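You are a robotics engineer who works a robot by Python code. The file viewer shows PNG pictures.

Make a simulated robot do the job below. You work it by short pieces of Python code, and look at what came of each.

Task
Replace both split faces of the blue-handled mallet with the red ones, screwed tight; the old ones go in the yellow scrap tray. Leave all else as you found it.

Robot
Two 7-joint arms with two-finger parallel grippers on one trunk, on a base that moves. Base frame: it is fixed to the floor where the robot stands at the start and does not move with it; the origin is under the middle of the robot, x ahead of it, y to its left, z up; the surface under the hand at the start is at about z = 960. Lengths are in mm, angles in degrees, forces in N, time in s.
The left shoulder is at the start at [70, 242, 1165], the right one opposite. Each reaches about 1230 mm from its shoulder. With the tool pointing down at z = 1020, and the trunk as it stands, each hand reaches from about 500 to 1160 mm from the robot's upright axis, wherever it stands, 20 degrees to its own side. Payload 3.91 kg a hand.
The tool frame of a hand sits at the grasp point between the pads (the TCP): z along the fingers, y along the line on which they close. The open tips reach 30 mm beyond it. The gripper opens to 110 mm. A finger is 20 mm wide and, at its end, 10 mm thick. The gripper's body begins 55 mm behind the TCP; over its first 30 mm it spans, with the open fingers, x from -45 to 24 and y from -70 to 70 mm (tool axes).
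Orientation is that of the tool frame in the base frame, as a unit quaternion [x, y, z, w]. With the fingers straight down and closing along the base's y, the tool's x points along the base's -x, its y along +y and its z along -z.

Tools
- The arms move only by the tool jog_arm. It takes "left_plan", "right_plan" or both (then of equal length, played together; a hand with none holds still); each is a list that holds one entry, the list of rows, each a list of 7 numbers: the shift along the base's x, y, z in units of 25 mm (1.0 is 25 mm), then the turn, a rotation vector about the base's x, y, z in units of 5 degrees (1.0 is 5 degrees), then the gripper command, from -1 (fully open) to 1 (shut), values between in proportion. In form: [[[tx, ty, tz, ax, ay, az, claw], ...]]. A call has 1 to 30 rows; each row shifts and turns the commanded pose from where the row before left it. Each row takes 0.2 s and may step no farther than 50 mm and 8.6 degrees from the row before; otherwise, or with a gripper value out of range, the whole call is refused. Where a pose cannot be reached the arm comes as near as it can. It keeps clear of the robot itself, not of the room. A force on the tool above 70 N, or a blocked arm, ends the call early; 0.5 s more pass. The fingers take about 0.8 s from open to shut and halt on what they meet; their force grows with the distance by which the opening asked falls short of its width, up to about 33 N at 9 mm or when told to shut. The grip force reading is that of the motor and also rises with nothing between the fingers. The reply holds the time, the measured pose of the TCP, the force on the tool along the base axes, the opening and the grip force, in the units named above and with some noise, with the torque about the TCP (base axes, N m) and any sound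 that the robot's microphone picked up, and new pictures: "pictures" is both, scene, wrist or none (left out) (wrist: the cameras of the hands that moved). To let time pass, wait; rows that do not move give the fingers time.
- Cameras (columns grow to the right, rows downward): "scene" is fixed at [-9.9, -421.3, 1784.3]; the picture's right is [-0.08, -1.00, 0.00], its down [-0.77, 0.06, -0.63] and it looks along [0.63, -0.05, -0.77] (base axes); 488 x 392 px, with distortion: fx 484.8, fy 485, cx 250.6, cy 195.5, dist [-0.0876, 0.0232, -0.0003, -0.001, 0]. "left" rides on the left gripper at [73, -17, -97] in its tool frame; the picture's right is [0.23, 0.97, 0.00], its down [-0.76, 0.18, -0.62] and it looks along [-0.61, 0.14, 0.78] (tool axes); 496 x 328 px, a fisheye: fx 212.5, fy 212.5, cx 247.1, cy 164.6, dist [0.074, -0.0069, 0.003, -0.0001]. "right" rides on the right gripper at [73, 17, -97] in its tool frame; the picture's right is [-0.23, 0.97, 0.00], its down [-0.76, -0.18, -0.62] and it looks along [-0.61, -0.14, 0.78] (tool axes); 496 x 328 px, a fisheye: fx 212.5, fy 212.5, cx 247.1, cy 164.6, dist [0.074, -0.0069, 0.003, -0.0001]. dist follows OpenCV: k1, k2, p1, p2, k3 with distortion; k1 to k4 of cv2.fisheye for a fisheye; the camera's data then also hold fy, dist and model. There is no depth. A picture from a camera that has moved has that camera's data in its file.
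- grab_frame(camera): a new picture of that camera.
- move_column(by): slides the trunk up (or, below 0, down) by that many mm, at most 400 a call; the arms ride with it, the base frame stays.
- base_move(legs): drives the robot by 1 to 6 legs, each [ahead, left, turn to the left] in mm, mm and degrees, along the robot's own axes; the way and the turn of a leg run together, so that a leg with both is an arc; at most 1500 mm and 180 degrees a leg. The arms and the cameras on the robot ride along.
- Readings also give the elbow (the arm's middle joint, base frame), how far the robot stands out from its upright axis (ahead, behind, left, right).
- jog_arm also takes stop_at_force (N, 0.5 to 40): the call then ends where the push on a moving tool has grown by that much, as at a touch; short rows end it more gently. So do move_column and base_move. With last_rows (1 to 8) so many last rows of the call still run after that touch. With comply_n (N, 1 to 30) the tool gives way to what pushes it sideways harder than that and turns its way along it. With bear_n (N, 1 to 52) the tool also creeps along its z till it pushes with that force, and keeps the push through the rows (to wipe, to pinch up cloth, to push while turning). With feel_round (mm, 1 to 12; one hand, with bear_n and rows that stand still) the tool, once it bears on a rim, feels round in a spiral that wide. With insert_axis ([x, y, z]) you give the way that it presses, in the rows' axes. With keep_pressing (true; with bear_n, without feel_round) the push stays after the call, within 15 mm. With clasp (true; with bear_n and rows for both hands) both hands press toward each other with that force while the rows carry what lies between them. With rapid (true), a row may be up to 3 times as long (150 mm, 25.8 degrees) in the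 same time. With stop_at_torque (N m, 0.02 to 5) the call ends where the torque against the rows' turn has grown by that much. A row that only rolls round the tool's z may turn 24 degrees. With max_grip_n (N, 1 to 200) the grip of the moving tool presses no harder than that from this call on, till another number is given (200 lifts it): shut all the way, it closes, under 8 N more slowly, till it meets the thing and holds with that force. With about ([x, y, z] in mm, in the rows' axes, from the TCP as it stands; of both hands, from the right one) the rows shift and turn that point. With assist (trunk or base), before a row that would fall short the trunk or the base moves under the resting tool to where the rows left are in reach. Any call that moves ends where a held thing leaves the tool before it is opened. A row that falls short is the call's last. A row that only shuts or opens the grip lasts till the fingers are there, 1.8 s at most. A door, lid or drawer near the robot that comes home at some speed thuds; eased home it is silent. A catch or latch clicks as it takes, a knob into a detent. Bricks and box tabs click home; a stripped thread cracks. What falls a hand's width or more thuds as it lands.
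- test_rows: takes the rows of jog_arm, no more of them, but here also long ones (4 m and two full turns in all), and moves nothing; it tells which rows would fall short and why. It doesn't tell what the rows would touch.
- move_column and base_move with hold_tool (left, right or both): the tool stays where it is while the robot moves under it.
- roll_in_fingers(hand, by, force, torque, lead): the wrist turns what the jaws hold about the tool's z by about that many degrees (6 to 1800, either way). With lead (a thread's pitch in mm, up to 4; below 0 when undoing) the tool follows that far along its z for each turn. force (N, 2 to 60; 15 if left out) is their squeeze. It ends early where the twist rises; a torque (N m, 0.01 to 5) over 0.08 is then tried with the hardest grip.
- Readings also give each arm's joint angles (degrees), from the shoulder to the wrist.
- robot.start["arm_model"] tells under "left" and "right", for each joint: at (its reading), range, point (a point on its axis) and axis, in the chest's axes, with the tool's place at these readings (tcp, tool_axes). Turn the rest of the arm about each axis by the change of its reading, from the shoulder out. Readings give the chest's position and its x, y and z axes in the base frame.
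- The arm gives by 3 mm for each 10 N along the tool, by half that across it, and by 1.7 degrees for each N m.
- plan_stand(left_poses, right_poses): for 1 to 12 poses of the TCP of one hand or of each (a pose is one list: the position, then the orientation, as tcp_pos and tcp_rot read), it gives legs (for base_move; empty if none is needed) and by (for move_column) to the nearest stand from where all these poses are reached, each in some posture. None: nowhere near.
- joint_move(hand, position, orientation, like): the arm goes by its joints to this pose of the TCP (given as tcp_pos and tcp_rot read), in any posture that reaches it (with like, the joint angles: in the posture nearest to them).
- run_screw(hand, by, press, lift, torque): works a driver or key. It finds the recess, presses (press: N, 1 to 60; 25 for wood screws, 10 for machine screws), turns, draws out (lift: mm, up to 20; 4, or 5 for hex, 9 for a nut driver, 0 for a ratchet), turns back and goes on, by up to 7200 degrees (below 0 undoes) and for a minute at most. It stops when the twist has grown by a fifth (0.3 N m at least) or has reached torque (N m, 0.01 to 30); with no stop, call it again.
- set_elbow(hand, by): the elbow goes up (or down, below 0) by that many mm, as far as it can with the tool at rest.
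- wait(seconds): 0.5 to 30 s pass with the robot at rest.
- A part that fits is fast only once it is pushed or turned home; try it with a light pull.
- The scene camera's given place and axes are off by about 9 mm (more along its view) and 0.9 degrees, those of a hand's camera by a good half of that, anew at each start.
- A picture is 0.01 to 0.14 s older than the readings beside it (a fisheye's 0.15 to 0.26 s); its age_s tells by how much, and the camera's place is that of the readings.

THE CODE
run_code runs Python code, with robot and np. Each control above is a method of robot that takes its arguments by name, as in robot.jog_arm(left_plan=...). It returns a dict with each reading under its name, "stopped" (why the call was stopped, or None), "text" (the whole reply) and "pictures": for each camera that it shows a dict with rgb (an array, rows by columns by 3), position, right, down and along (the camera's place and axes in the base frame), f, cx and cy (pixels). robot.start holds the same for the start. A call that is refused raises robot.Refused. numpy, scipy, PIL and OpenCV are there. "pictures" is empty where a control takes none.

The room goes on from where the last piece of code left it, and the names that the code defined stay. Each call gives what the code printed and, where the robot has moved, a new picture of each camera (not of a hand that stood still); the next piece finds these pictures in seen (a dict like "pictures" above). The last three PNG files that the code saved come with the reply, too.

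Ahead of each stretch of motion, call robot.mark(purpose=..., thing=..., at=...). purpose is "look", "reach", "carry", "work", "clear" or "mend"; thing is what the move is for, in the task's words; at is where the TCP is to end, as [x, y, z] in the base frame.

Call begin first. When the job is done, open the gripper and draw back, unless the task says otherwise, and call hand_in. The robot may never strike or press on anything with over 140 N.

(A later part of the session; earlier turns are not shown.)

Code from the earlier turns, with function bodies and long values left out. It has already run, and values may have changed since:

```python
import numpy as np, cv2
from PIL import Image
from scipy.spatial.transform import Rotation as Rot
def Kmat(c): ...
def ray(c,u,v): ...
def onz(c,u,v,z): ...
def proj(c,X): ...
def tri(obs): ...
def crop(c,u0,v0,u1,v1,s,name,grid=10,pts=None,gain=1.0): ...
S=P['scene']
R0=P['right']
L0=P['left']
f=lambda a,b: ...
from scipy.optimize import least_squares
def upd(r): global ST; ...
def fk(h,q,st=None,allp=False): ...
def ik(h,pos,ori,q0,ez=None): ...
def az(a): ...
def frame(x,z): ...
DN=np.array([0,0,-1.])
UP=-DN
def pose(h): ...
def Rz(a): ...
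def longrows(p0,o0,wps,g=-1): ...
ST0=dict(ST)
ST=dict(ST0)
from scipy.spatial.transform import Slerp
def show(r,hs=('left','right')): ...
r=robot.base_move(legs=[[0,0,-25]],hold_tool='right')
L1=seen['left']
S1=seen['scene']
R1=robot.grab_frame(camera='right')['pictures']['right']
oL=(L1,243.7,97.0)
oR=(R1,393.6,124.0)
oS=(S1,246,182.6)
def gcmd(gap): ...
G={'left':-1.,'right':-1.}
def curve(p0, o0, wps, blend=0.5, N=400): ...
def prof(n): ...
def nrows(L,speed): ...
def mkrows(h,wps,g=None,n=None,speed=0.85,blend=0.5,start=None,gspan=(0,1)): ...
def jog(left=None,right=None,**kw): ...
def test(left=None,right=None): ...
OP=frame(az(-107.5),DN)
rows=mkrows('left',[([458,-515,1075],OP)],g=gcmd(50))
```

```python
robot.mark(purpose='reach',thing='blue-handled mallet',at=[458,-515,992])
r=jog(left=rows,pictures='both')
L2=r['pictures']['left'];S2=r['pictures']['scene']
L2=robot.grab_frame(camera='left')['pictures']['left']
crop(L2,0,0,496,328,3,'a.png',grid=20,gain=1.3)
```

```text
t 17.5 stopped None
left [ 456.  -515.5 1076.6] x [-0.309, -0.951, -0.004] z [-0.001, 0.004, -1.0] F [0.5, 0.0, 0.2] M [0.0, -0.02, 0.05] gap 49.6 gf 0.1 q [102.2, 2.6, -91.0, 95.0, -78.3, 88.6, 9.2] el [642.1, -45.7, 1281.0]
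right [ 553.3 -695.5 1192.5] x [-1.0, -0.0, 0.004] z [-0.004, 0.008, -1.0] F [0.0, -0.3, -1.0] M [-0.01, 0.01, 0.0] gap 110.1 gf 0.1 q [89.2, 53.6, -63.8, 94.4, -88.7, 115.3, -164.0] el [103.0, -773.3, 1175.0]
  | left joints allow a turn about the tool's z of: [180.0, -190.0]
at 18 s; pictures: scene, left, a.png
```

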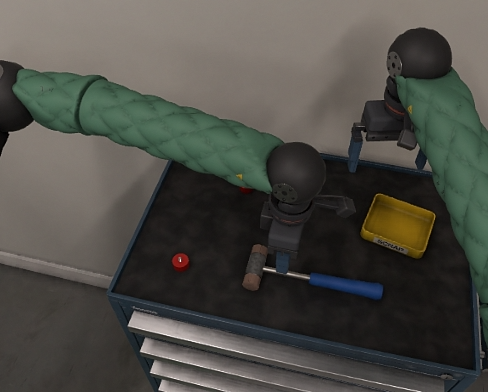

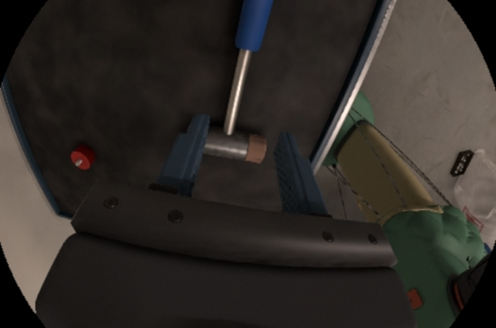

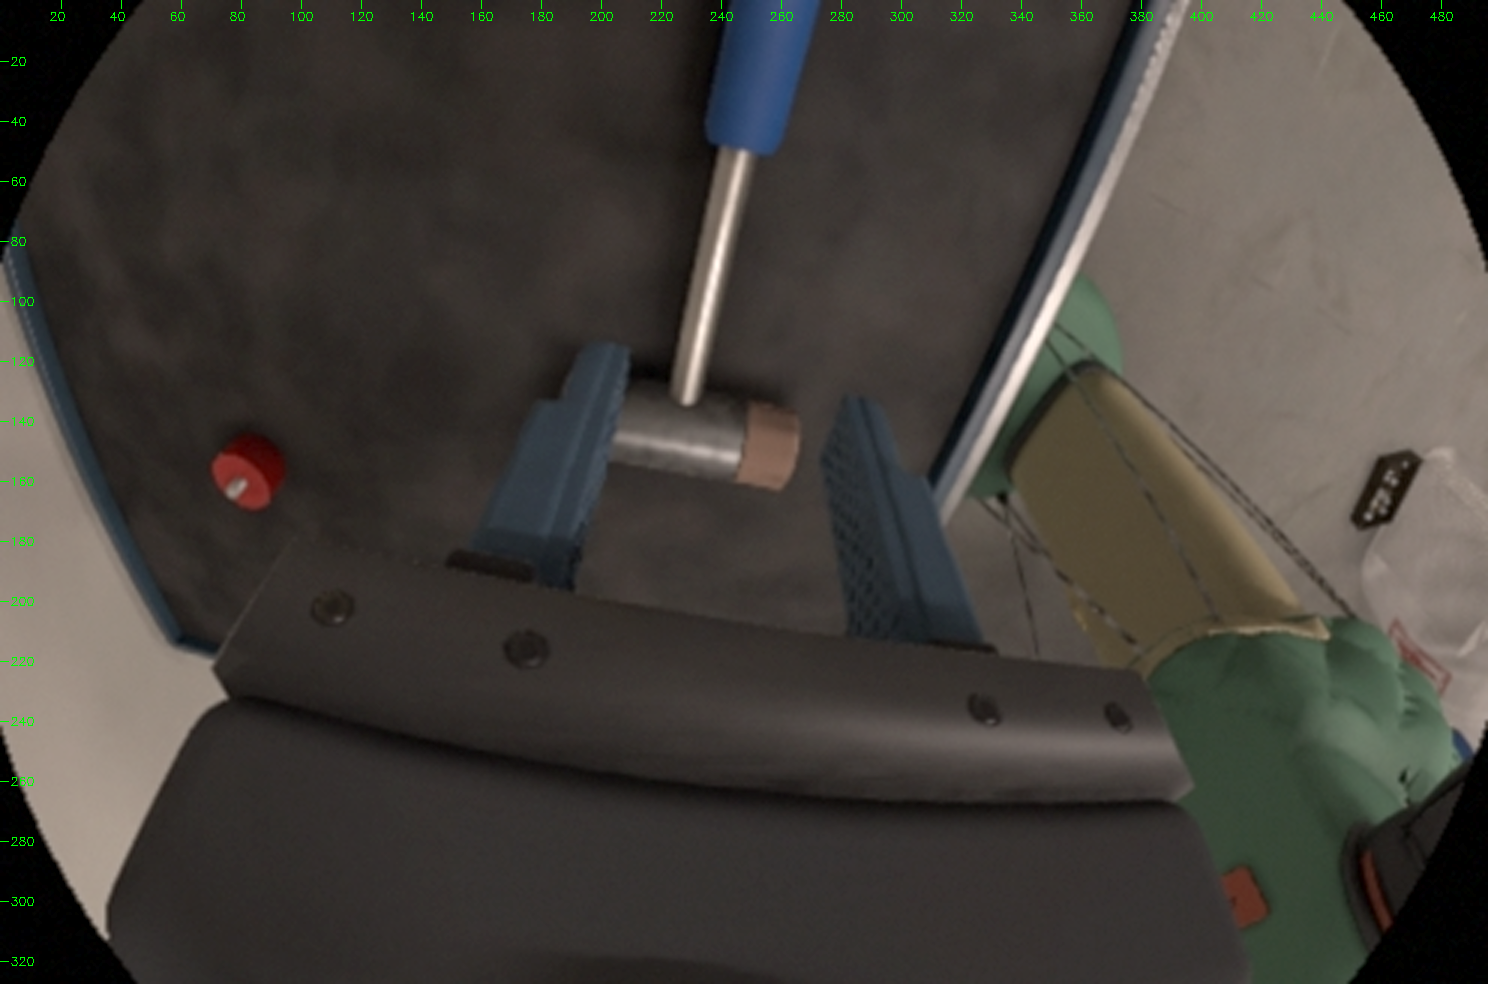

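```python
pL2,oL2=pose('left')
def tool2w(h,X,ps=None):
    p,o=ps or pose(h);return np.atleast_2d(X)@o.T+p
fp=[[x,y,z] for x in(-10,10) for y in(-24.8,24.8) for z in (30,20,10,0,-10,-20,-30)]+[[10,y,30] for y in (-34.8,34.8)]
crop(L2,170,90,320,200,9,'a.png',gain=1.5,pts=proj(L2,tool2w('left',fp)))
crop(L2,200,20,290,170,8,'b.png',gain=1.3)
crop(L2,62,135,102,175,20,'c.png',grid=5,gain=1.3)
print(np.array(L2['position']),oL2.T@(L2['position']-pL2))
```

```text
[ 449.8 -589.9 1174.8] [ 72.3 -16.9 -98.5]
at 18 s; pictures: a.png, b.png, c.png
```

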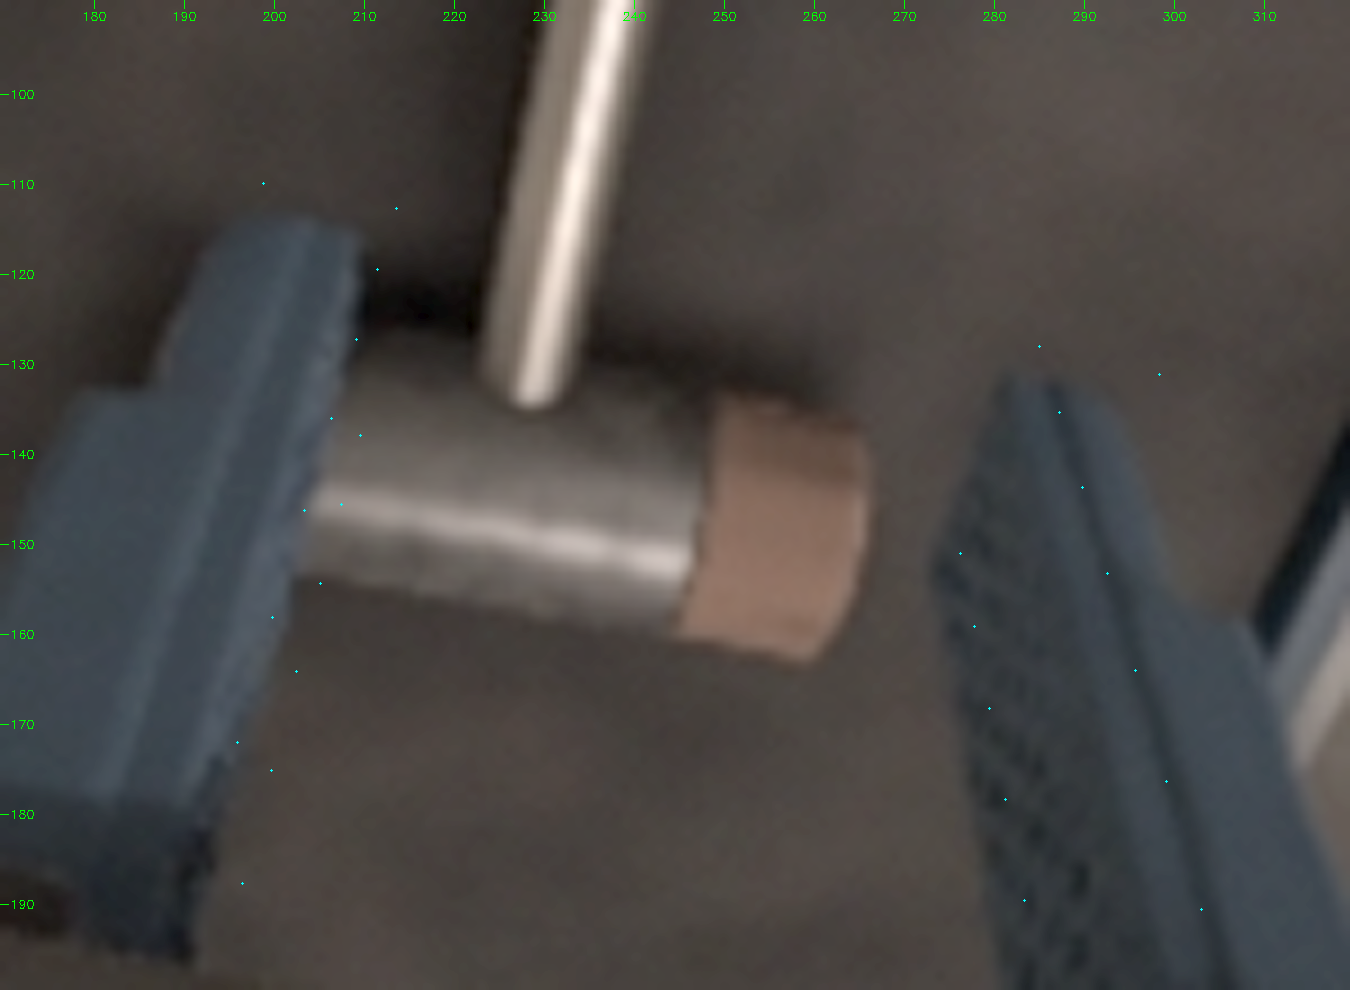

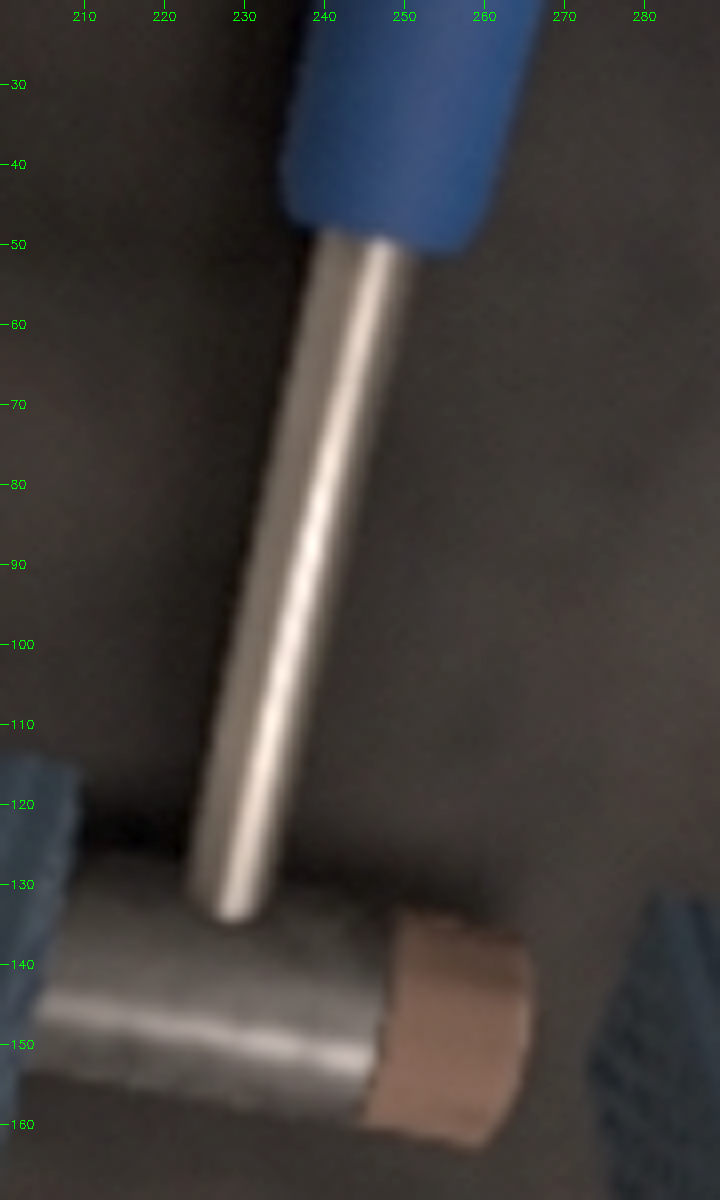

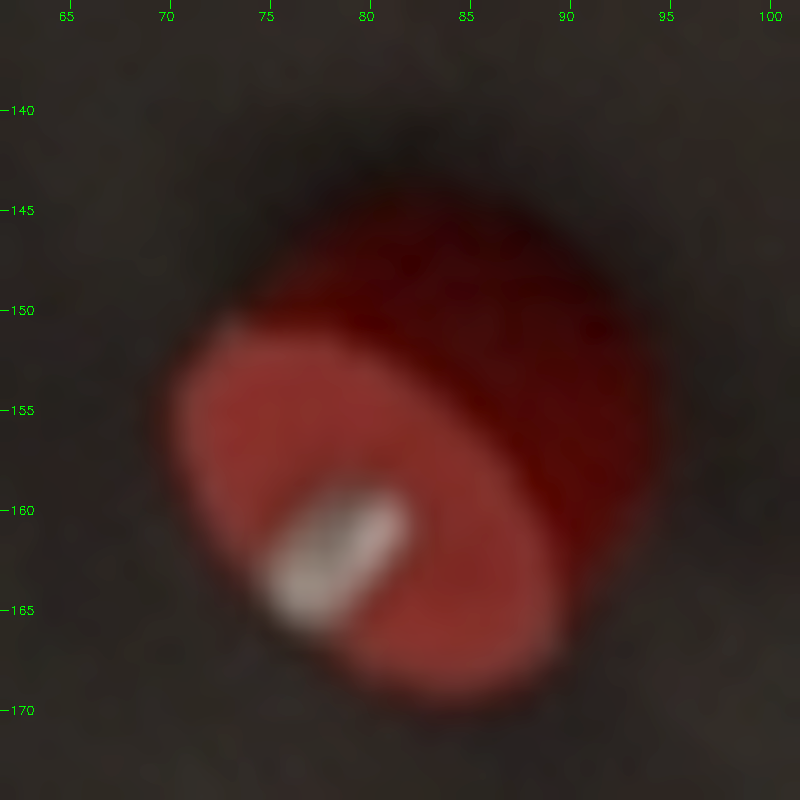

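```python
print(tri([(L1,243.7,97.0),(L2,79.9,160.2)]))
for (u,v) in [(228.5,128),(245.2,50),(247.2,146.5),(263,149)]:
    print(u,v,onz(L2,u,v,977),onz(L2,u+3,v-2,977))
def avg(cam,n=4):
    cs=[robot.grab_frame(camera=cam)['pictures'][cam] for i in range(n)]
    c=dict(cs[0]);c['rgb']=np.mean([x['rgb'] for x in cs],0).round().astype(np.uint8)
    for k in('position','right','down','along'): c[k]=np.mean([x[k] for x in cs],0)
    return c
def pair(c,boxes,s,name,gain=1.4,pts=None,grid=5):
    ims=[]
    for b in boxes:
        crop(c,*b,s,'/tmp/_t.png',grid=grid,gain=gain,pts=pts);ims.append(np.array(Image.open('/tmp/_t.png')))
    H=max(i.shape[0] for i in ims)
    Image.fromarray(np.concatenate([np.pad(i,((0,H-i.shape[0]),(0,6),(0,0))) for i in ims],1)).save(name)
fp=np.array([[x,y,30] for x in(-10,0,10) for y in(-55,55)])
psL0=(np.array(ST0['left_tcp_pos']),Rot.from_quat(ST0['left_tcp_rot']).as_matrix())
psR0=(np.array(ST0['right_tcp_pos']),Rot.from_quat(ST0['right_tcp_rot']).as_matrix())
pair(L0,[(135,95,180,145),(298,128,343,178)],15,'a.png',pts=proj(L0,tool2w('left',fp,psL0)))
pair(R0,[(140,125,185,175),(325,88,370,138)],15,'b.png',pts=proj(R0,tool2w('right',fp,psR0)))
print(proj(L0,tool2w('left',fp,psL0)),proj(R0,tool2w('right',fp,psR0)))
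```

```text
(array([ 689.1, -462. ,  982.5]), [np.float64(0.47799975882169166), np.float64(0.47799975882184487)])
228.5 128 [ 478.  -482.2  977. ] [ 474.5 -484.3  977. ]
245.2 50 [ 453.6 -560.3  977. ] [ 450.8 -561.9  977. ]
247.2 146.5 [ 460.2 -457.   977. ] [ 456.6 -459.4  977. ]
263 149 [ 442.6 -452.2  977. ] [ 439.1 -454.6  977. ]
[[168.4 130.7]
 [313.8 158.7]
 [168.8 118.3]
 [319.  148.4]
 [169.3 104.9]
 [324.6 137.3]] [[181.9 158.4]
 [325.6 130.6]
 [176.7 148.1]
 [325.2 118.3]
 [171.3 137.1]
 [324.7 105.2]]
at 18 s; pictures: a.png, _t.png, b.png
```

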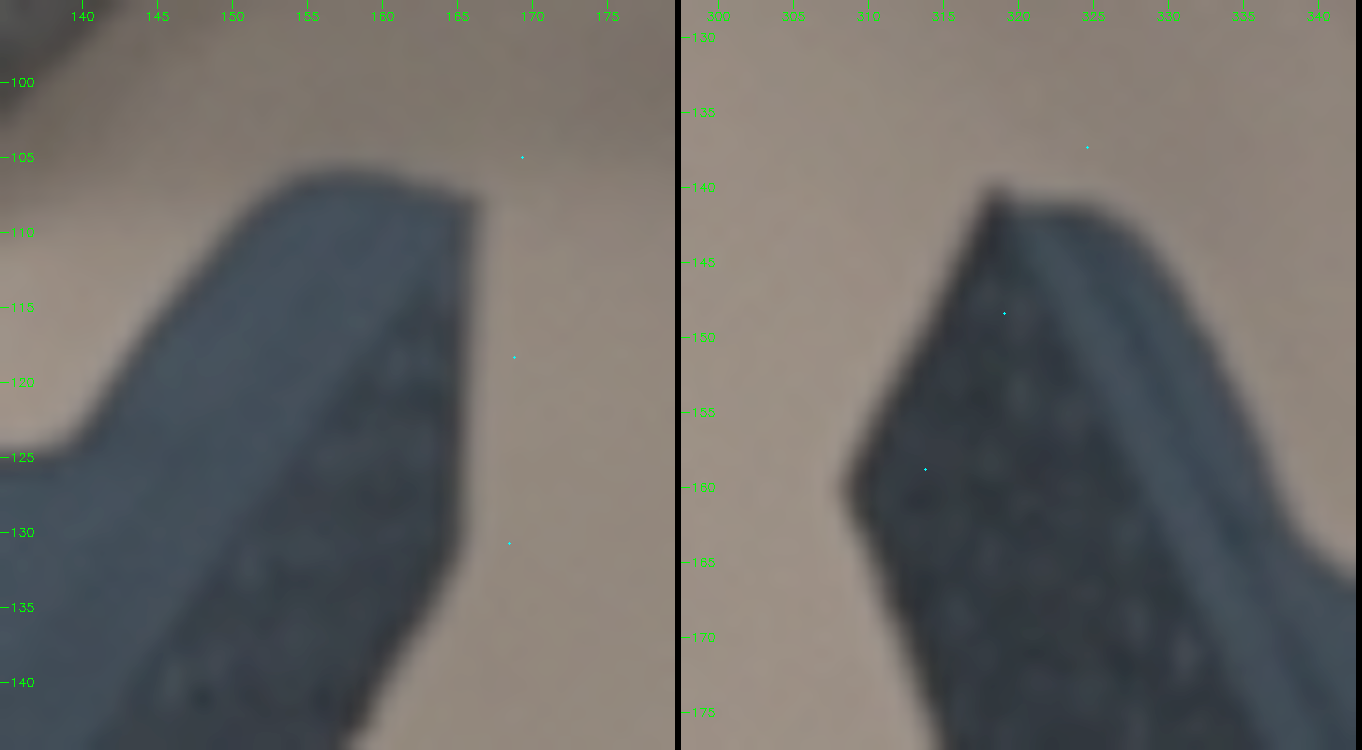

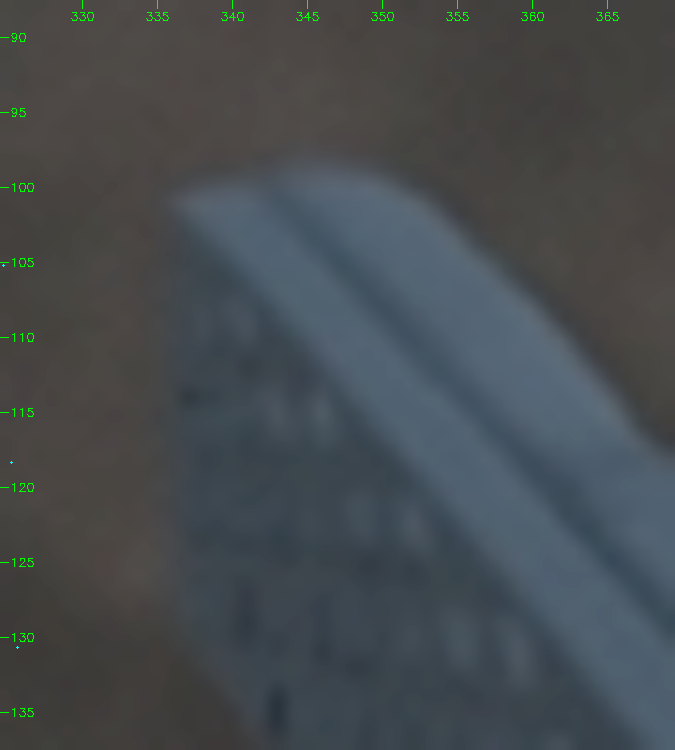

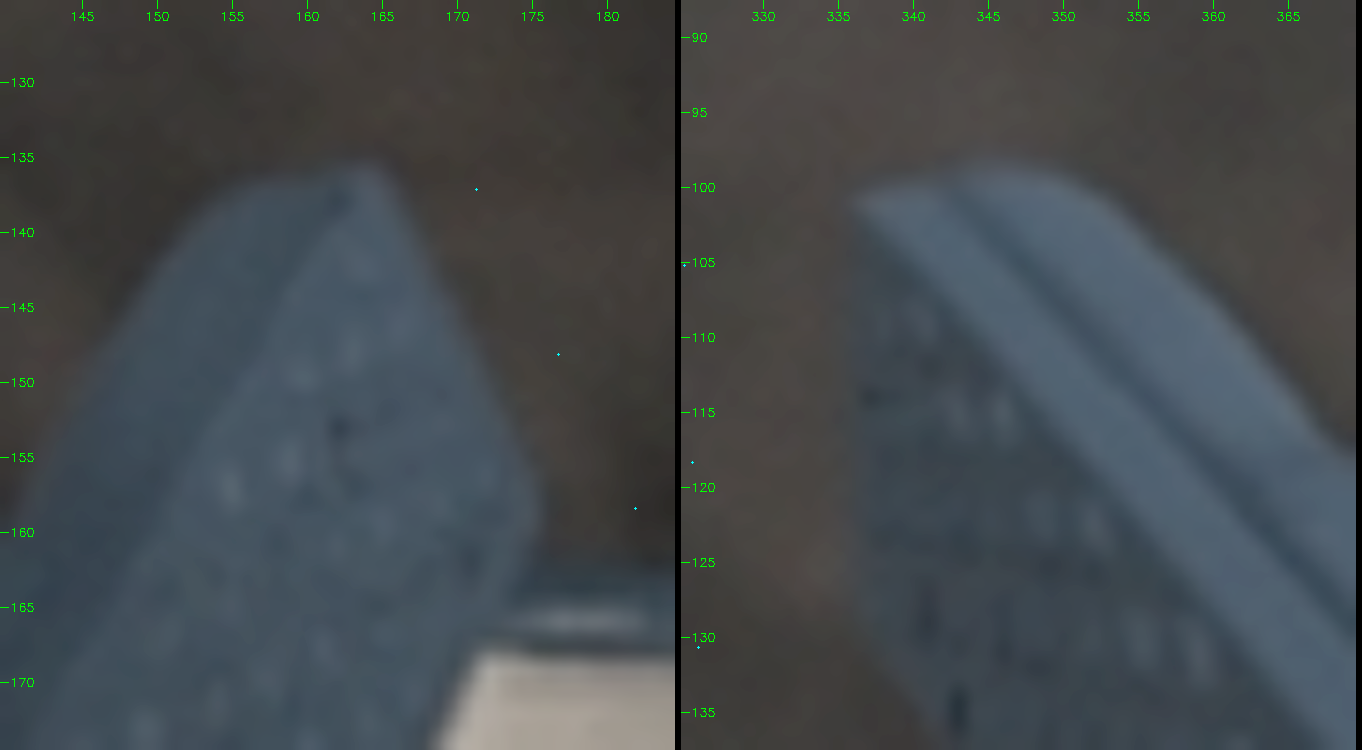

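```python
import os
def pair(c,boxes,s,name,gain=1.4,pts=None,grid=5):
    ims=[]
    for b in boxes:
        cc=c
        if len(b)==5: cc=b[0];b=b[1:]
        crop(cc,*b,s,'_t.bmp',grid=grid,gain=gain,pts=pts);ims.append(np.array(Image.open('_t.bmp')))
    H=max(i.shape[0] for i in ims)
    Image.fromarray(np.concatenate([np.pad(i,((0,H-i.shape[0]),(0,6),(0,0))) for i in ims],1)).save(name)
pair(L0,[(99,190,123,214),(163,204,187,228),(316,224,340,248),(360,226,384,250)],14,'a.png',gain=1.8)
pair(R0,[(76,241,100,265),(127,242,151,266),(331,221,355,245),(412,201,436,225)],14,'b.png',gain=1.8)
pair(S,[(S,350,185,445,265),(R0,145,25,265,135),(L1,15,30,105,120)],5,'c.png',gain=1.2,grid=10)
```

```text
at 18 s; pictures: a.png, b.png, c.png
```

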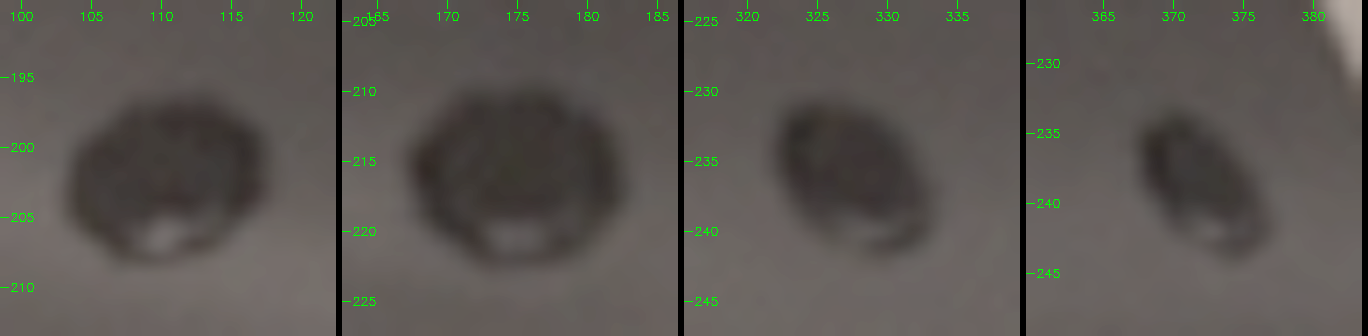

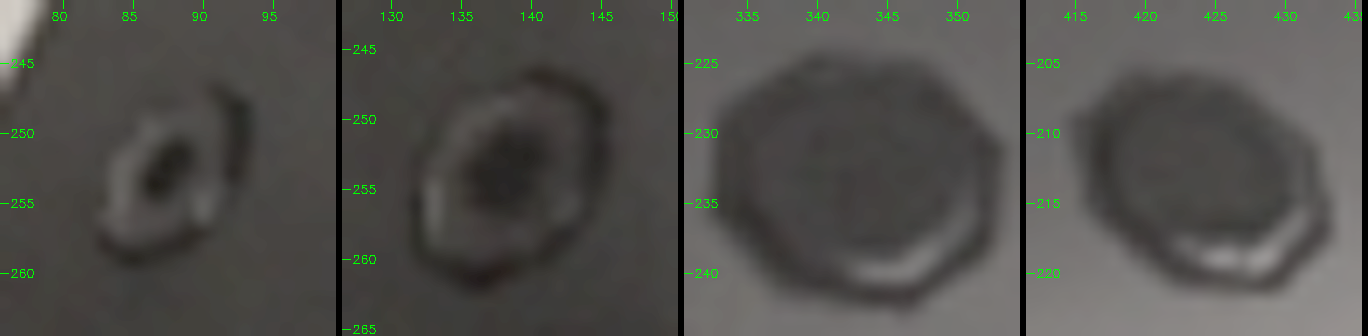

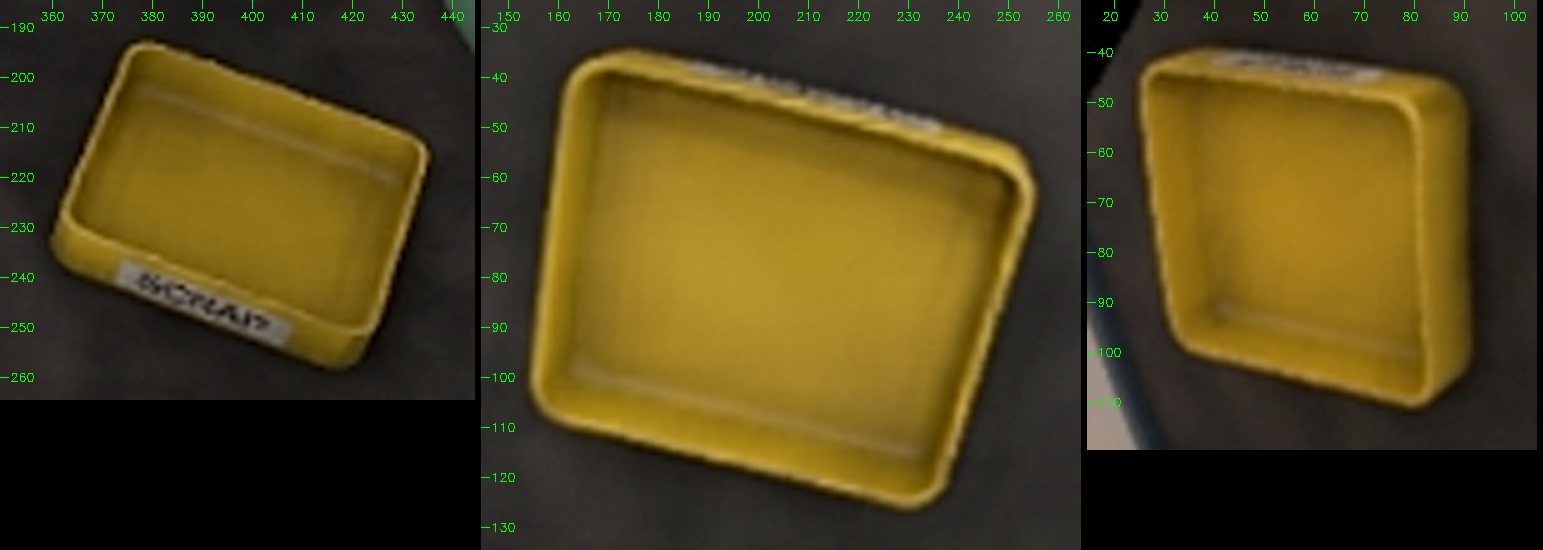

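```python
def camM(c): 
    M=np.stack([c['right'],c['down'],c['along']],1).astype(float);U,_,V=np.linalg.svd(M);return U@V
def corr(c,d):
    M=camM(c);M2=M@Rot.from_rotvec(np.radians(d[3:])).as_matrix();o=dict(c)
    o['position']=np.array(c['position'])+M@d[:3];o['right'],o['down'],o['along']=M2.T;return o
def intool(c,ps):
    p,o=ps;d=dict(c);d['position']=o.T@(c['position']-p)
    for k in('right','down','along'): d[k]=o.T@c[k]
    return d
LT=intool(L0,psL0);RT=intool(R0,psR0)
LT['position']=np.array([72.6,-17,-97.3]);RT['position']=np.array([72.8,17,-97.6])
print(intool(L0,psL0)['position'],intool(R0,psR0)['position'],camM(LT).T.round(3).tolist(),camM(RT).T.round(3).tolist())
FING=[('left',1,-55,166.5,107.8),('left',-1,-55,165,132),('left',1,55,318.5,140),('left',-1,55,308.3,160),
      ('left',1,-24.8,209.6,115.3),('left',1,24.8,281,131.3),('left',-1,24.8,272.7,152),
      ('right',1,-55,164.8,135.3),('right',-1,-55,175.8,158.5),('right',1,55,335.6,100.5),('right',-1,55,335.8,128)]
SCR={'left':[(110.4,202.4),(175,216.2),(327.6,236.3),(372.3,238.7)],'right':[(88,253),(138.6,254.2),(342.9,233.3),(424.3,213.5)]}
PTS={'redfar':[('left',L1,243.7,97.0),('left',L2,79.9,160.2),('right',R1,393.6,124.0),('scene',S1,246,182.6)],
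 't1':[('scene',S,376.5,194.2),('right',R0,234.5,123.3),('left',L1,81.6,109.3)],
 't2':[('scene',S,434.3,214.5),('right',R0,157.3,106.3),('left',L1,34,98.7)],
 't3':[('scene',S,422.7,250.5),('right',R0,164.5,38.7),('left',L1,27,43.8)],
 't4':[('scene',S,363.2,229.3),('right',R0,252.5,59),('left',L1,79.3,51)],
 'cab':[('scene',S,183.8,131.3),('left',L0,129.5,104),('left',L2,58,213)],
 'shaftgrip':[('scene',S,310,278),('left',L2,245.2,49)],
 'shafthead':[('scene',S,263.5,267.7),('left',L2,228.3,130.5)]}
SIG={'redfar':.5,'cab':1.5,'shaftgrip':1.5,'shafthead':1.5}
def bundle(verbose=True):
    names=list(PTS);X0=[tri([(c,u,v) for _,c,u,v in PTS[n]])[0] for n in names]
    x0=np.concatenate([np.zeros(18),[9,30,24,-62,25,50],np.ravel(X0)])
    def res(x):
        D={'left':x[:6],'right':x[6:12],'scene':x[12:18]};w,tz,sx,sz,a,b=x[18:24];r=[]
        for k,sc in(('left',.6),('right',.6),('scene',1)):
            r+=list(D[k]/(np.array([6,6,12,.6,.6,.6])*sc))
        r+=[(w-9)/1,(tz-30)/.7]
        T={'left':corr(LT,D['left']),'right':corr(RT,D['right'])}
        for h,s,y,u,v in FING: r+=list((proj(T[h],[s*w,y,tz])[0]-[u,v])/.6)
        for h in SCR: r+=list(((proj(T[h],[[sx,y,sz] for y in(-b,-a,a,b)])-SCR[h])/.7).ravel())
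        for i,n in enumerate(names):
            for k,c,u,v in PTS[n]: r+=list((proj(corr(c,D[k]),x[24+3*i:27+3*i])[0]-[u,v])/SIG.get(n,.8))
        return np.array(r)
    s=least_squares(res,x0,loss='soft_l1',f_scale=2);x=s.x
    sd=np.sqrt(np.diag(np.linalg.inv(s.jac.T@s.jac)))
    if verbose:
        print('D',x[:18].reshape(3,6).round(2).tolist(),'sd',sd[:18].reshape(3,6).round(2).tolist(),x[18:24]);print(s.fun)
        for i,n in enumerate(names): print(n,x[24+3*i:27+3*i],sd[24+3*i:27+3*i])
    return {'left':x[:6],'right':x[6:12],'scene':x[12:18]}
D=bundle()
C=lambda c,k:corr(c,D[k])
for (u,v) in [(228.5,128),(245.2,50),(247.2,146.5),(263,149)]:
    print(u,v,onz(C(L2,'left'),u,v,977))
for n,p,z in [('rednear',(180,259.7),980),('headc',(255.7,264.7),977),('gripend',(382,290.7),977)]: print(n,onz(C(S,'scene'),*p,z))
```

```text
[ 71.8 -17.1 -97.6] [ 72.8  16.8 -99.2] [[0.227, 0.974, -0.001], [-0.761, 0.177, -0.624], [-0.607, 0.143, 0.782]] [[-0.228, 0.974, 0.001], [-0.761, -0.177, -0.624], [-0.607, -0.143, 0.782]]
D [[1.51, -0.03, -2.95, 0.04, 0.57, -0.26], [-1.62, 0.67, 15.0, 0.2, 0.19, -0.26], [-2.14, -1.47, 10.69, 0.24, -0.28, -0.75]] sd [[0.5, 0.7, 0.72, 0.22, 0.19, 0.11], [0.4, 0.64, 0.68, 0.21, 0.15, 0.11], [5.16, 5.17, 5.02, 0.29, 0.28, 0.25]] [  9.6  29.9  23.1 -63.   24.6  44.8]
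[ 0.4 -0.  -0.4  0.1  1.6 -0.7 -0.5  0.2  2.1  0.6  0.5 -0.7 -0.4 -0.2
  0.9  0.4 -0.5 -1.3  0.6 -0.1 -0.1 -0.   1.  -0.3  0.  -0.2  0.2 -0.1
  0.7  0.8 -1.  -0.9 -0.9  0.7 -0.5  0.3  0.2 -0.4  0.5  0.2  0.3  0.1
 -0.2  0.3 -0.1  0.2  0.3 -0.2  0.2 -0.1 -0.1  0.6  0.1  0.3 -0.2 -0.2
 -0.5 -0.6  0.2  0.1 -0.1 -0.4  0.6 -0.   0.2  0.2  0.4 -0.6  0.   0.2
  0.3 -0.7 -0.4 -0.8 -0.8 -0.1  0.6 -0.5 -0.3  0.6  0.1 -0.5 -0.3  1.3
  0.3  0.2  0.2  0.  -0.   0.1 -0.2  0.6 -0.4  0.4  0.2  0.1 -0.8 -0.4
  0.2 -0.4  0.1  0.2 -0.1  0.1]
redfar [ 690.6 -458.3  978.7] [1.1 0.8 1.9]
t1 [ 632.9 -733.4  990.2] [1.5 1.5 3. ]
t2 [ 576.3 -844.   984.5] [1.5 2.6 3.7]
t3 [ 486.4 -791.9  987.1] [1.1 1.7 3.1]
t4 [ 545.2 -686.1  986.8] [1.  1.  2.6]
cab [ 876.7 -316.2  963. ] [3.  2.2 3.6]
shaftgrip [ 450.4 -562.8  974.7] [1.4 1.5 6.4]
shafthead [ 475.3 -479.3  976.8] [1.8 2.6 5. ]
228.5 128 [ 474.6 -482.6  977. ]
245.2 50 [ 450.7 -561.8  977. ]
247.2 146.5 [ 456.3 -457.2  977. ]
263 149 [ 438.5 -452.5  977. ]
rednear [ 501.5 -319.8  980. ]
headc [ 483.4 -464.6  977. ]
gripend [ 411.7 -695.1  977. ]
at 18 s; pictures: none, as the robot has not moved
```

```python
def circ(c,ax,r,n=48):
    ax=np.array(ax,float);ax/=np.linalg.norm(ax);a=np.cross(ax,[.3,.5,.81]);a/=np.linalg.norm(a);b=np.cross(ax,a)
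    t=np.linspace(0,2*np.pi,n,endpoint=False);return np.array(c)+r*(np.outer(np.cos(t),a)+np.outer(np.sin(t),b))
def mallet(H,hd,ax,hl=25,fl=18,r=16,rf=16.5,rs=6.3):
    pts=[circ(H+s*hl*ax,ax,r) for s in(-1,1)]+[circ(H+s*(hl+fl)*ax,ax,rf) for s in(-1,1)]
    pts+=[circ(H+hd*d,hd,rs,16) for d in(16,40,70,100)]+[circ(H+hd*100,hd,13,32),circ(H+hd*245,hd,16,32)]
    return np.concatenate(pts)
H0=np.array([479.8,-465.6,976.5]);PSI=-106.8
M=mallet(H0,az(PSI),az(PSI+90))
crop(L2,190,30,290,175,8,'a.png',gain=1.4,pts=proj(C(L2,'left'),M))
crop(S,230,235,395,305,8,'b.png',gain=1.4,pts=proj(C(S,'scene'),M))
crop(R0,370,0,420,40,16,'c.png',gain=1.4,pts=proj(C(R0,'right'),M))
```

```text
at 18 s; pictures: a.png, b.png, c.png
```

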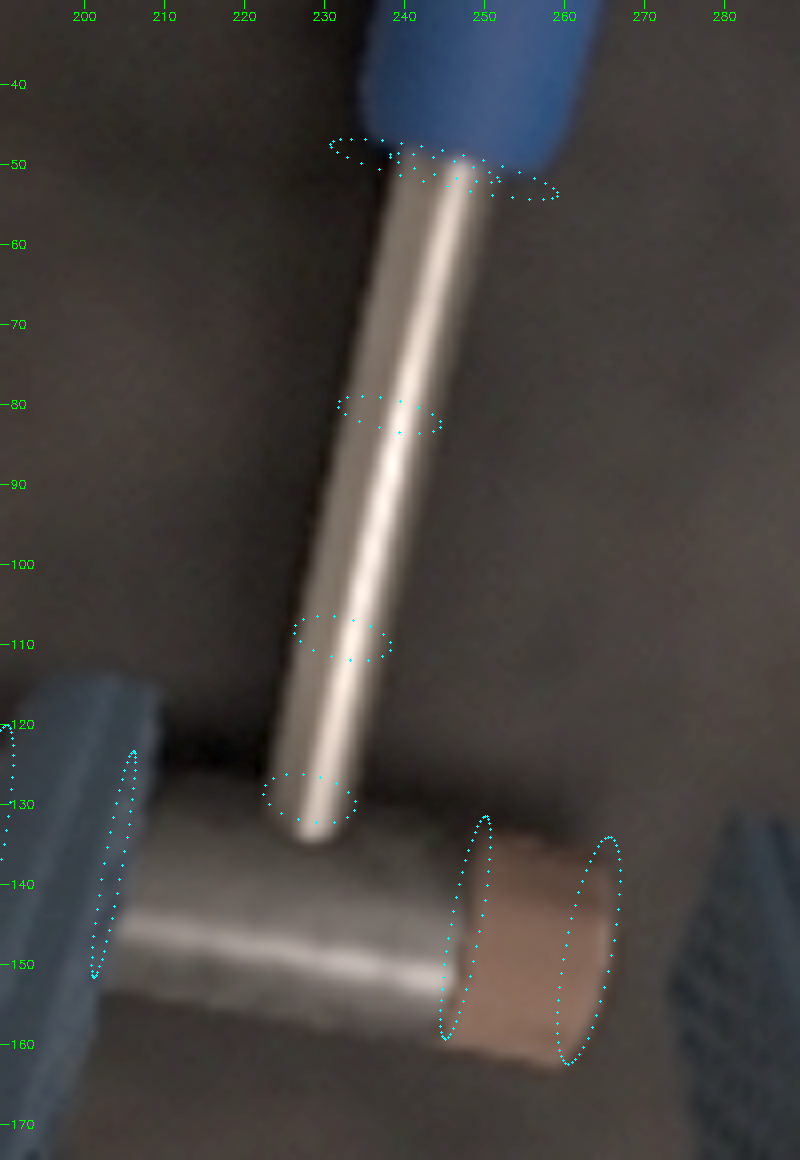

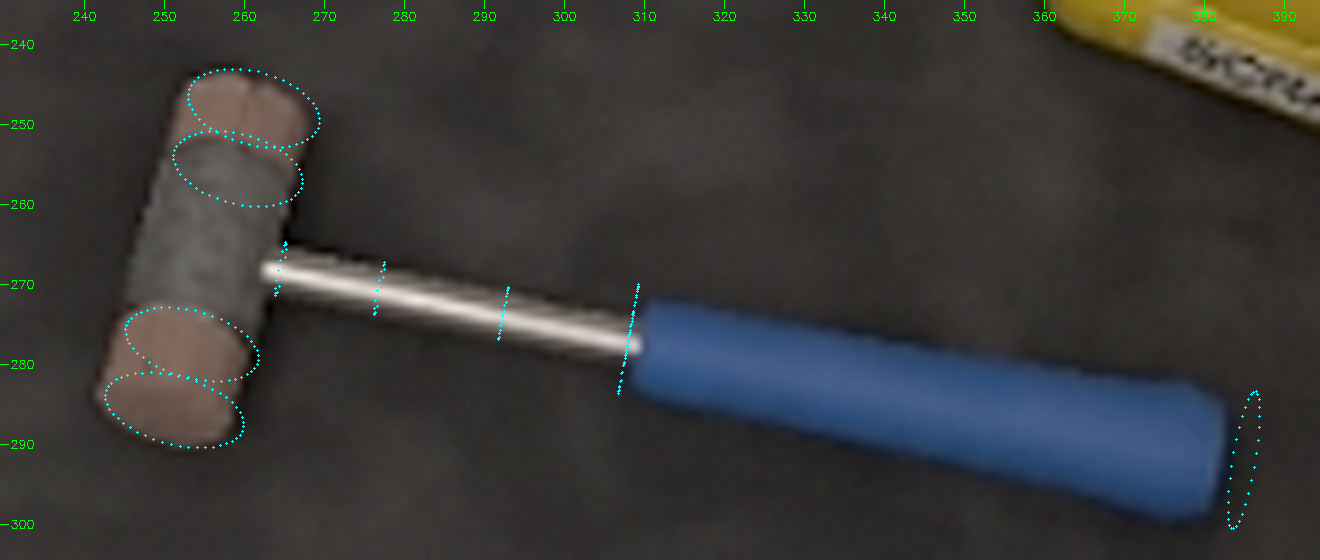

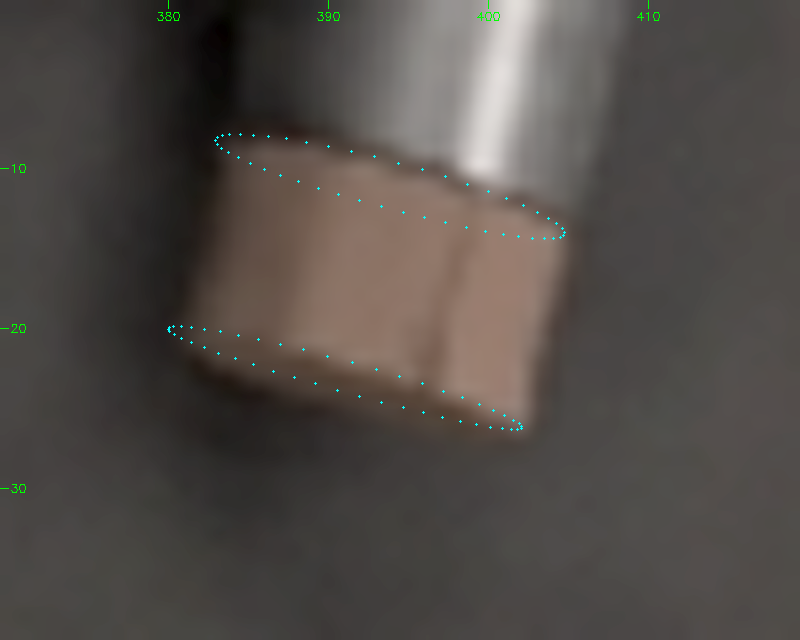

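```python
H0=np.array([480.3,-464.3,976.]);OP=frame(az(PSI),DN)
PG=H0+48*az(PSI);PG[2]=994
robot.mark(purpose='reach',thing='blue-handled mallet',at=PG.tolist())
r=jog(left=mkrows('left',[(PG+[0,0,35],OP),(PG,OP)],g=gcmd(36),speed=.5))
L3=avg('left');ps3=pose('left')
M=mallet(H0,az(PSI),az(PSI+90),hl=24.5,fl=17.5,rf=16,rs=6)
crop(L3,130,0,360,240,5,'a.png',gain=1.4,pts=proj(C(L3,'left'),M))
```

```text
t 18.9 stopped None
left [ 466.5 -509.2  996.3] x [-0.287, -0.958, 0.0] z [-0.003, 0.0, -1.0] F [0.5, 0.1, -0.6] M [-0.04, 0.03, 0.0] gap 35.8 gf 0.1 q [98.6, 3.5, -95.5, 96.4, -82.4, 83.8, 10.4] el [653.3, -37.9, 1243.1]
right [ 553.6 -695.6 1192.3] x [-1.0, -0.0, 0.006] z [-0.006, 0.008, -1.0] F [-1.2, 0.5, -0.1] M [0.01, 0.03, -0.01] gap 110.1 gf 0.2 q [89.4, 53.5, -63.7, 94.2, -88.6, 115.5, -164.0] el [101.3, -773.9, 1174.8]
  | left joints allow a turn about the tool's z of: [180.0, -190.0]
at 19 s; pictures: scene, left, a.png
```

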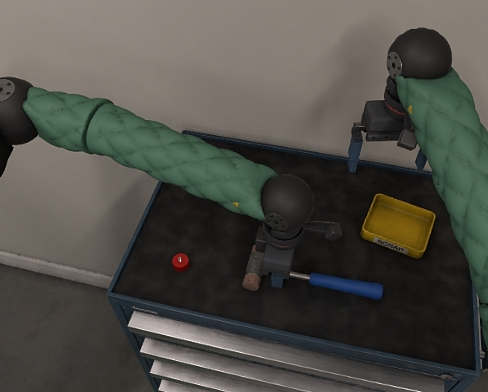

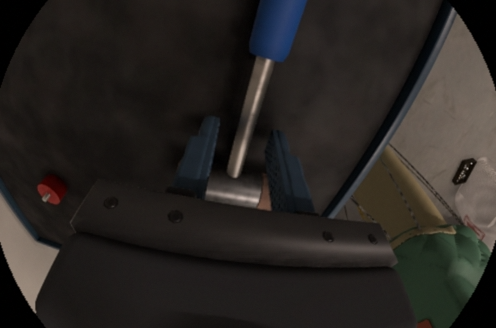

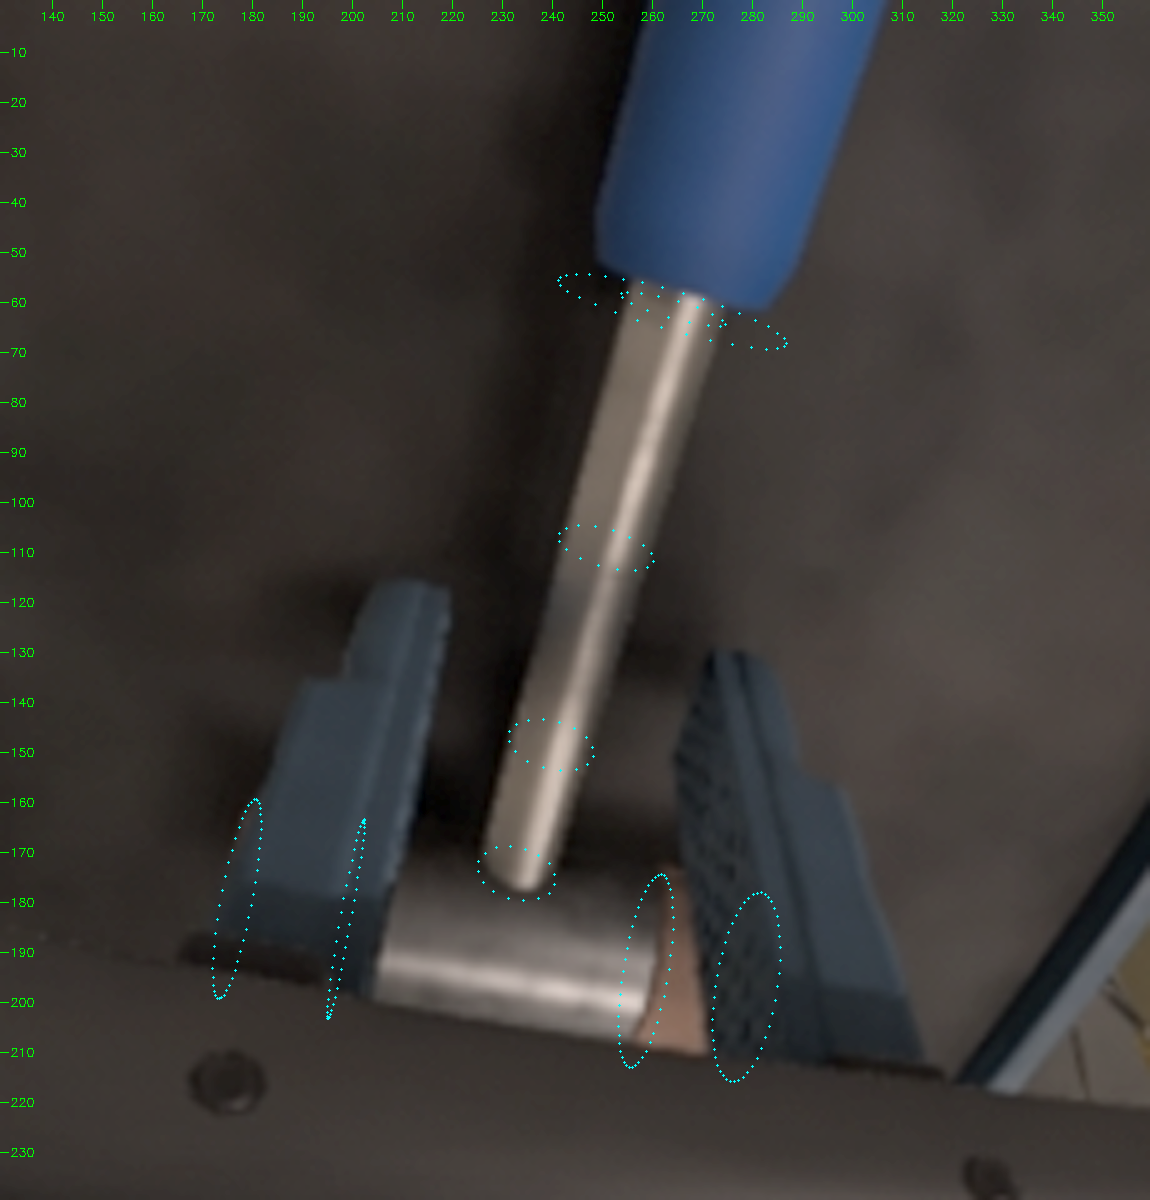

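```python
r=robot.grab_frame(camera='left');print(r.keys())
def meas(n=6,cam='scene'):
    rs=[robot.grab_frame(camera=cam) for i in range(n)]
    out={}
    for h in('left','right'):
        if h+'_tcp_pos' not in rs[0]: return None
        p=np.array([r[h+'_tcp_pos'] for r in rs]);q=Rot.from_quat([r[h+'_tcp_rot'] for r in rs]).mean()
        ST[h+'_tcp_pos']=p.mean(0);ST[h+'_tcp_rot']=q.as_quat()
        for k in('_contact_force','_moment','_finger_gap'): ST[h+k]=np.mean([r[h+k] for r in rs],0)
        print(h,p.mean(0),'sd',p.std(0),'z',q.as_matrix()[:,2].round(3).tolist(),'F',ST[h+'_contact_force'],'M',ST[h+'_moment'].round(3).tolist(),'gap',round(ST[h+'_finger_gap'],2))
    return rs[-1]['t']
print(meas())
print([robot.grab_frame(camera='left')['pictures']['left']['position'] for i in range(4)])
print(L3['position'])
crop(L3,30,170,70,210,20,'c.png',grid=5,gain=1.3)
```

```text
dict_keys(['stopped', 'text', 'taken', 'pictures'])
None
[array([ 462.1, -582.3, 1094.6]), array([ 462.1, -582.3, 1094.6]), array([ 462.1, -582.3, 1094.6]), array([ 462.1, -582.3, 1094.6])]
[ 462.1 -582.3 1094.6]
at 19 s; pictures: c.png
```

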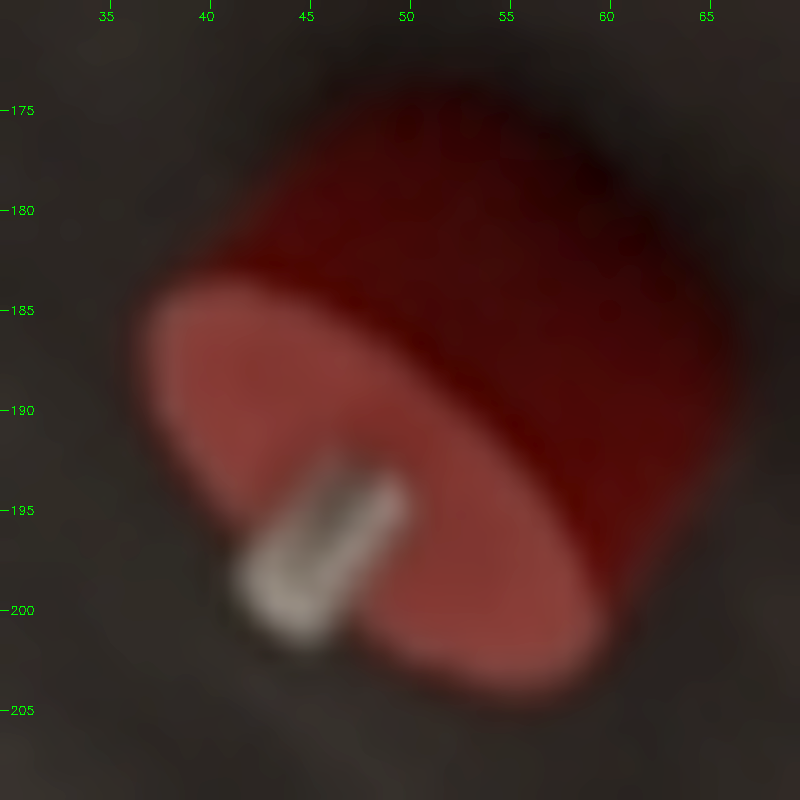

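```python
PTS['redfar'].append(('left',L3,48,193.6))
PTS['shaftgrip'].append(('left',L3,265.5,58))
PTS['shafthead'].append(('left',L3,233.3,172))
PTS['studtip']=[('left',L3,43.3,199.3),('left',L2,76.7,164),('right',R1,396,127),('left',L1,243.5,99.3),('scene',S1,245.8,179.7)]
D=bundle()
def redmodel(c,r=16,h=17,sl=10,sr=3,ax=UP): return np.concatenate([circ(c,ax,r),circ(c-h*ax,ax,r),circ(c,ax,sr,16),circ(c+sl*ax,ax,sr,16)])
RF=tri([(C(c,k),u,v) for k,c,u,v in PTS['redfar']])[0];print(RF)
crop(L3,30,170,70,210,20,'c.png',grid=5,gain=1.3,pts=proj(C(L3,'left'),redmodel(RF)))
```

```text
D [[0.85, 0.51, -3.15, 0.24, 0.81, -0.13], [-1.0, 1.24, 15.19, 0.49, -0.05, -0.32], [-3.66, -1.47, 6.35, 0.11, -0.25, -0.79]] sd [[0.49, 0.71, 0.72, 0.22, 0.18, 0.11], [0.36, 0.65, 0.68, 0.21, 0.13, 0.11], [5.31, 5.15, 4.68, 0.29, 0.29, 0.25]] [  9.6  30.   21.7 -62.5  25.1  45.8]
[ 0.2  0.1 -0.4  0.7  2.3 -0.4 -0.3  0.3  2.1  1.4 -0.1 -0.9 -0.6 -0.2
  0.5  0.2 -0.4 -1.3  0.6 -0.   0.1  0.2  1.  -0.1 -0.4 -0.4 -0.1 -0.3
  0.8  1.  -1.2 -1.  -1.   0.6 -0.5  0.5  0.2 -0.3  0.5  0.2  0.5  0.2
 -0.4  0.8 -0.1  0.4  0.3 -0.6 -0.1 -0.6  0.1  0.2 -0.1  0.1 -0.2 -0.
 -0.2 -0.3  0.9  0.1  2.  -2.3 -0.2 -0.2 -0.1  0.3 -2.4  1.1  0.5 -0.7
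  0.   0.1  0.3 -0.7 -0.2 -0.7 -0.5 -0.2  0.5 -0.4 -0.2  0.6  0.3 -0.4
 -0.3  1.2  0.3 -0.   0.2 -0.   0.1  0.   0.2  0.5 -0.2  0.4  0.2  0.2
 -1.3 -0.6  0.2  0.4  0.1 -0.6 -0.2  0.1 -0.1 -0.4  0.1  0.2 -1.4  0.6
  0.8 -1.3  0.  -0.6  1.   0.2  0.2  0.3]
redfar [ 692.  -457.1  973.4] [1.1 0.9 1.6]
t1 [ 633.  -734.4  987. ] [1.6 1.5 3. ]
t2 [ 576.1 -846.3  980.8] [1.5 2.5 3.7]
t3 [ 485.3 -793.4  984. ] [1.1 1.7 3.1]
t4 [ 544.6 -686.6  984.2] [1.  1.  2.5]
cab [ 876.4 -315.7  960.6] [3.  2.2 3.6]
shaftgrip [ 450.1 -561.5  971.1] [0.8 1.2 5.5]
shafthead [ 475.5 -477.8  971.9] [1.1 2.5 3.6]
studtip [ 692.6 -457.1  982.3] [1.4 1.  1.8]
[ 691.8 -457.2  974. ]
at 19 s; pictures: c.png
```

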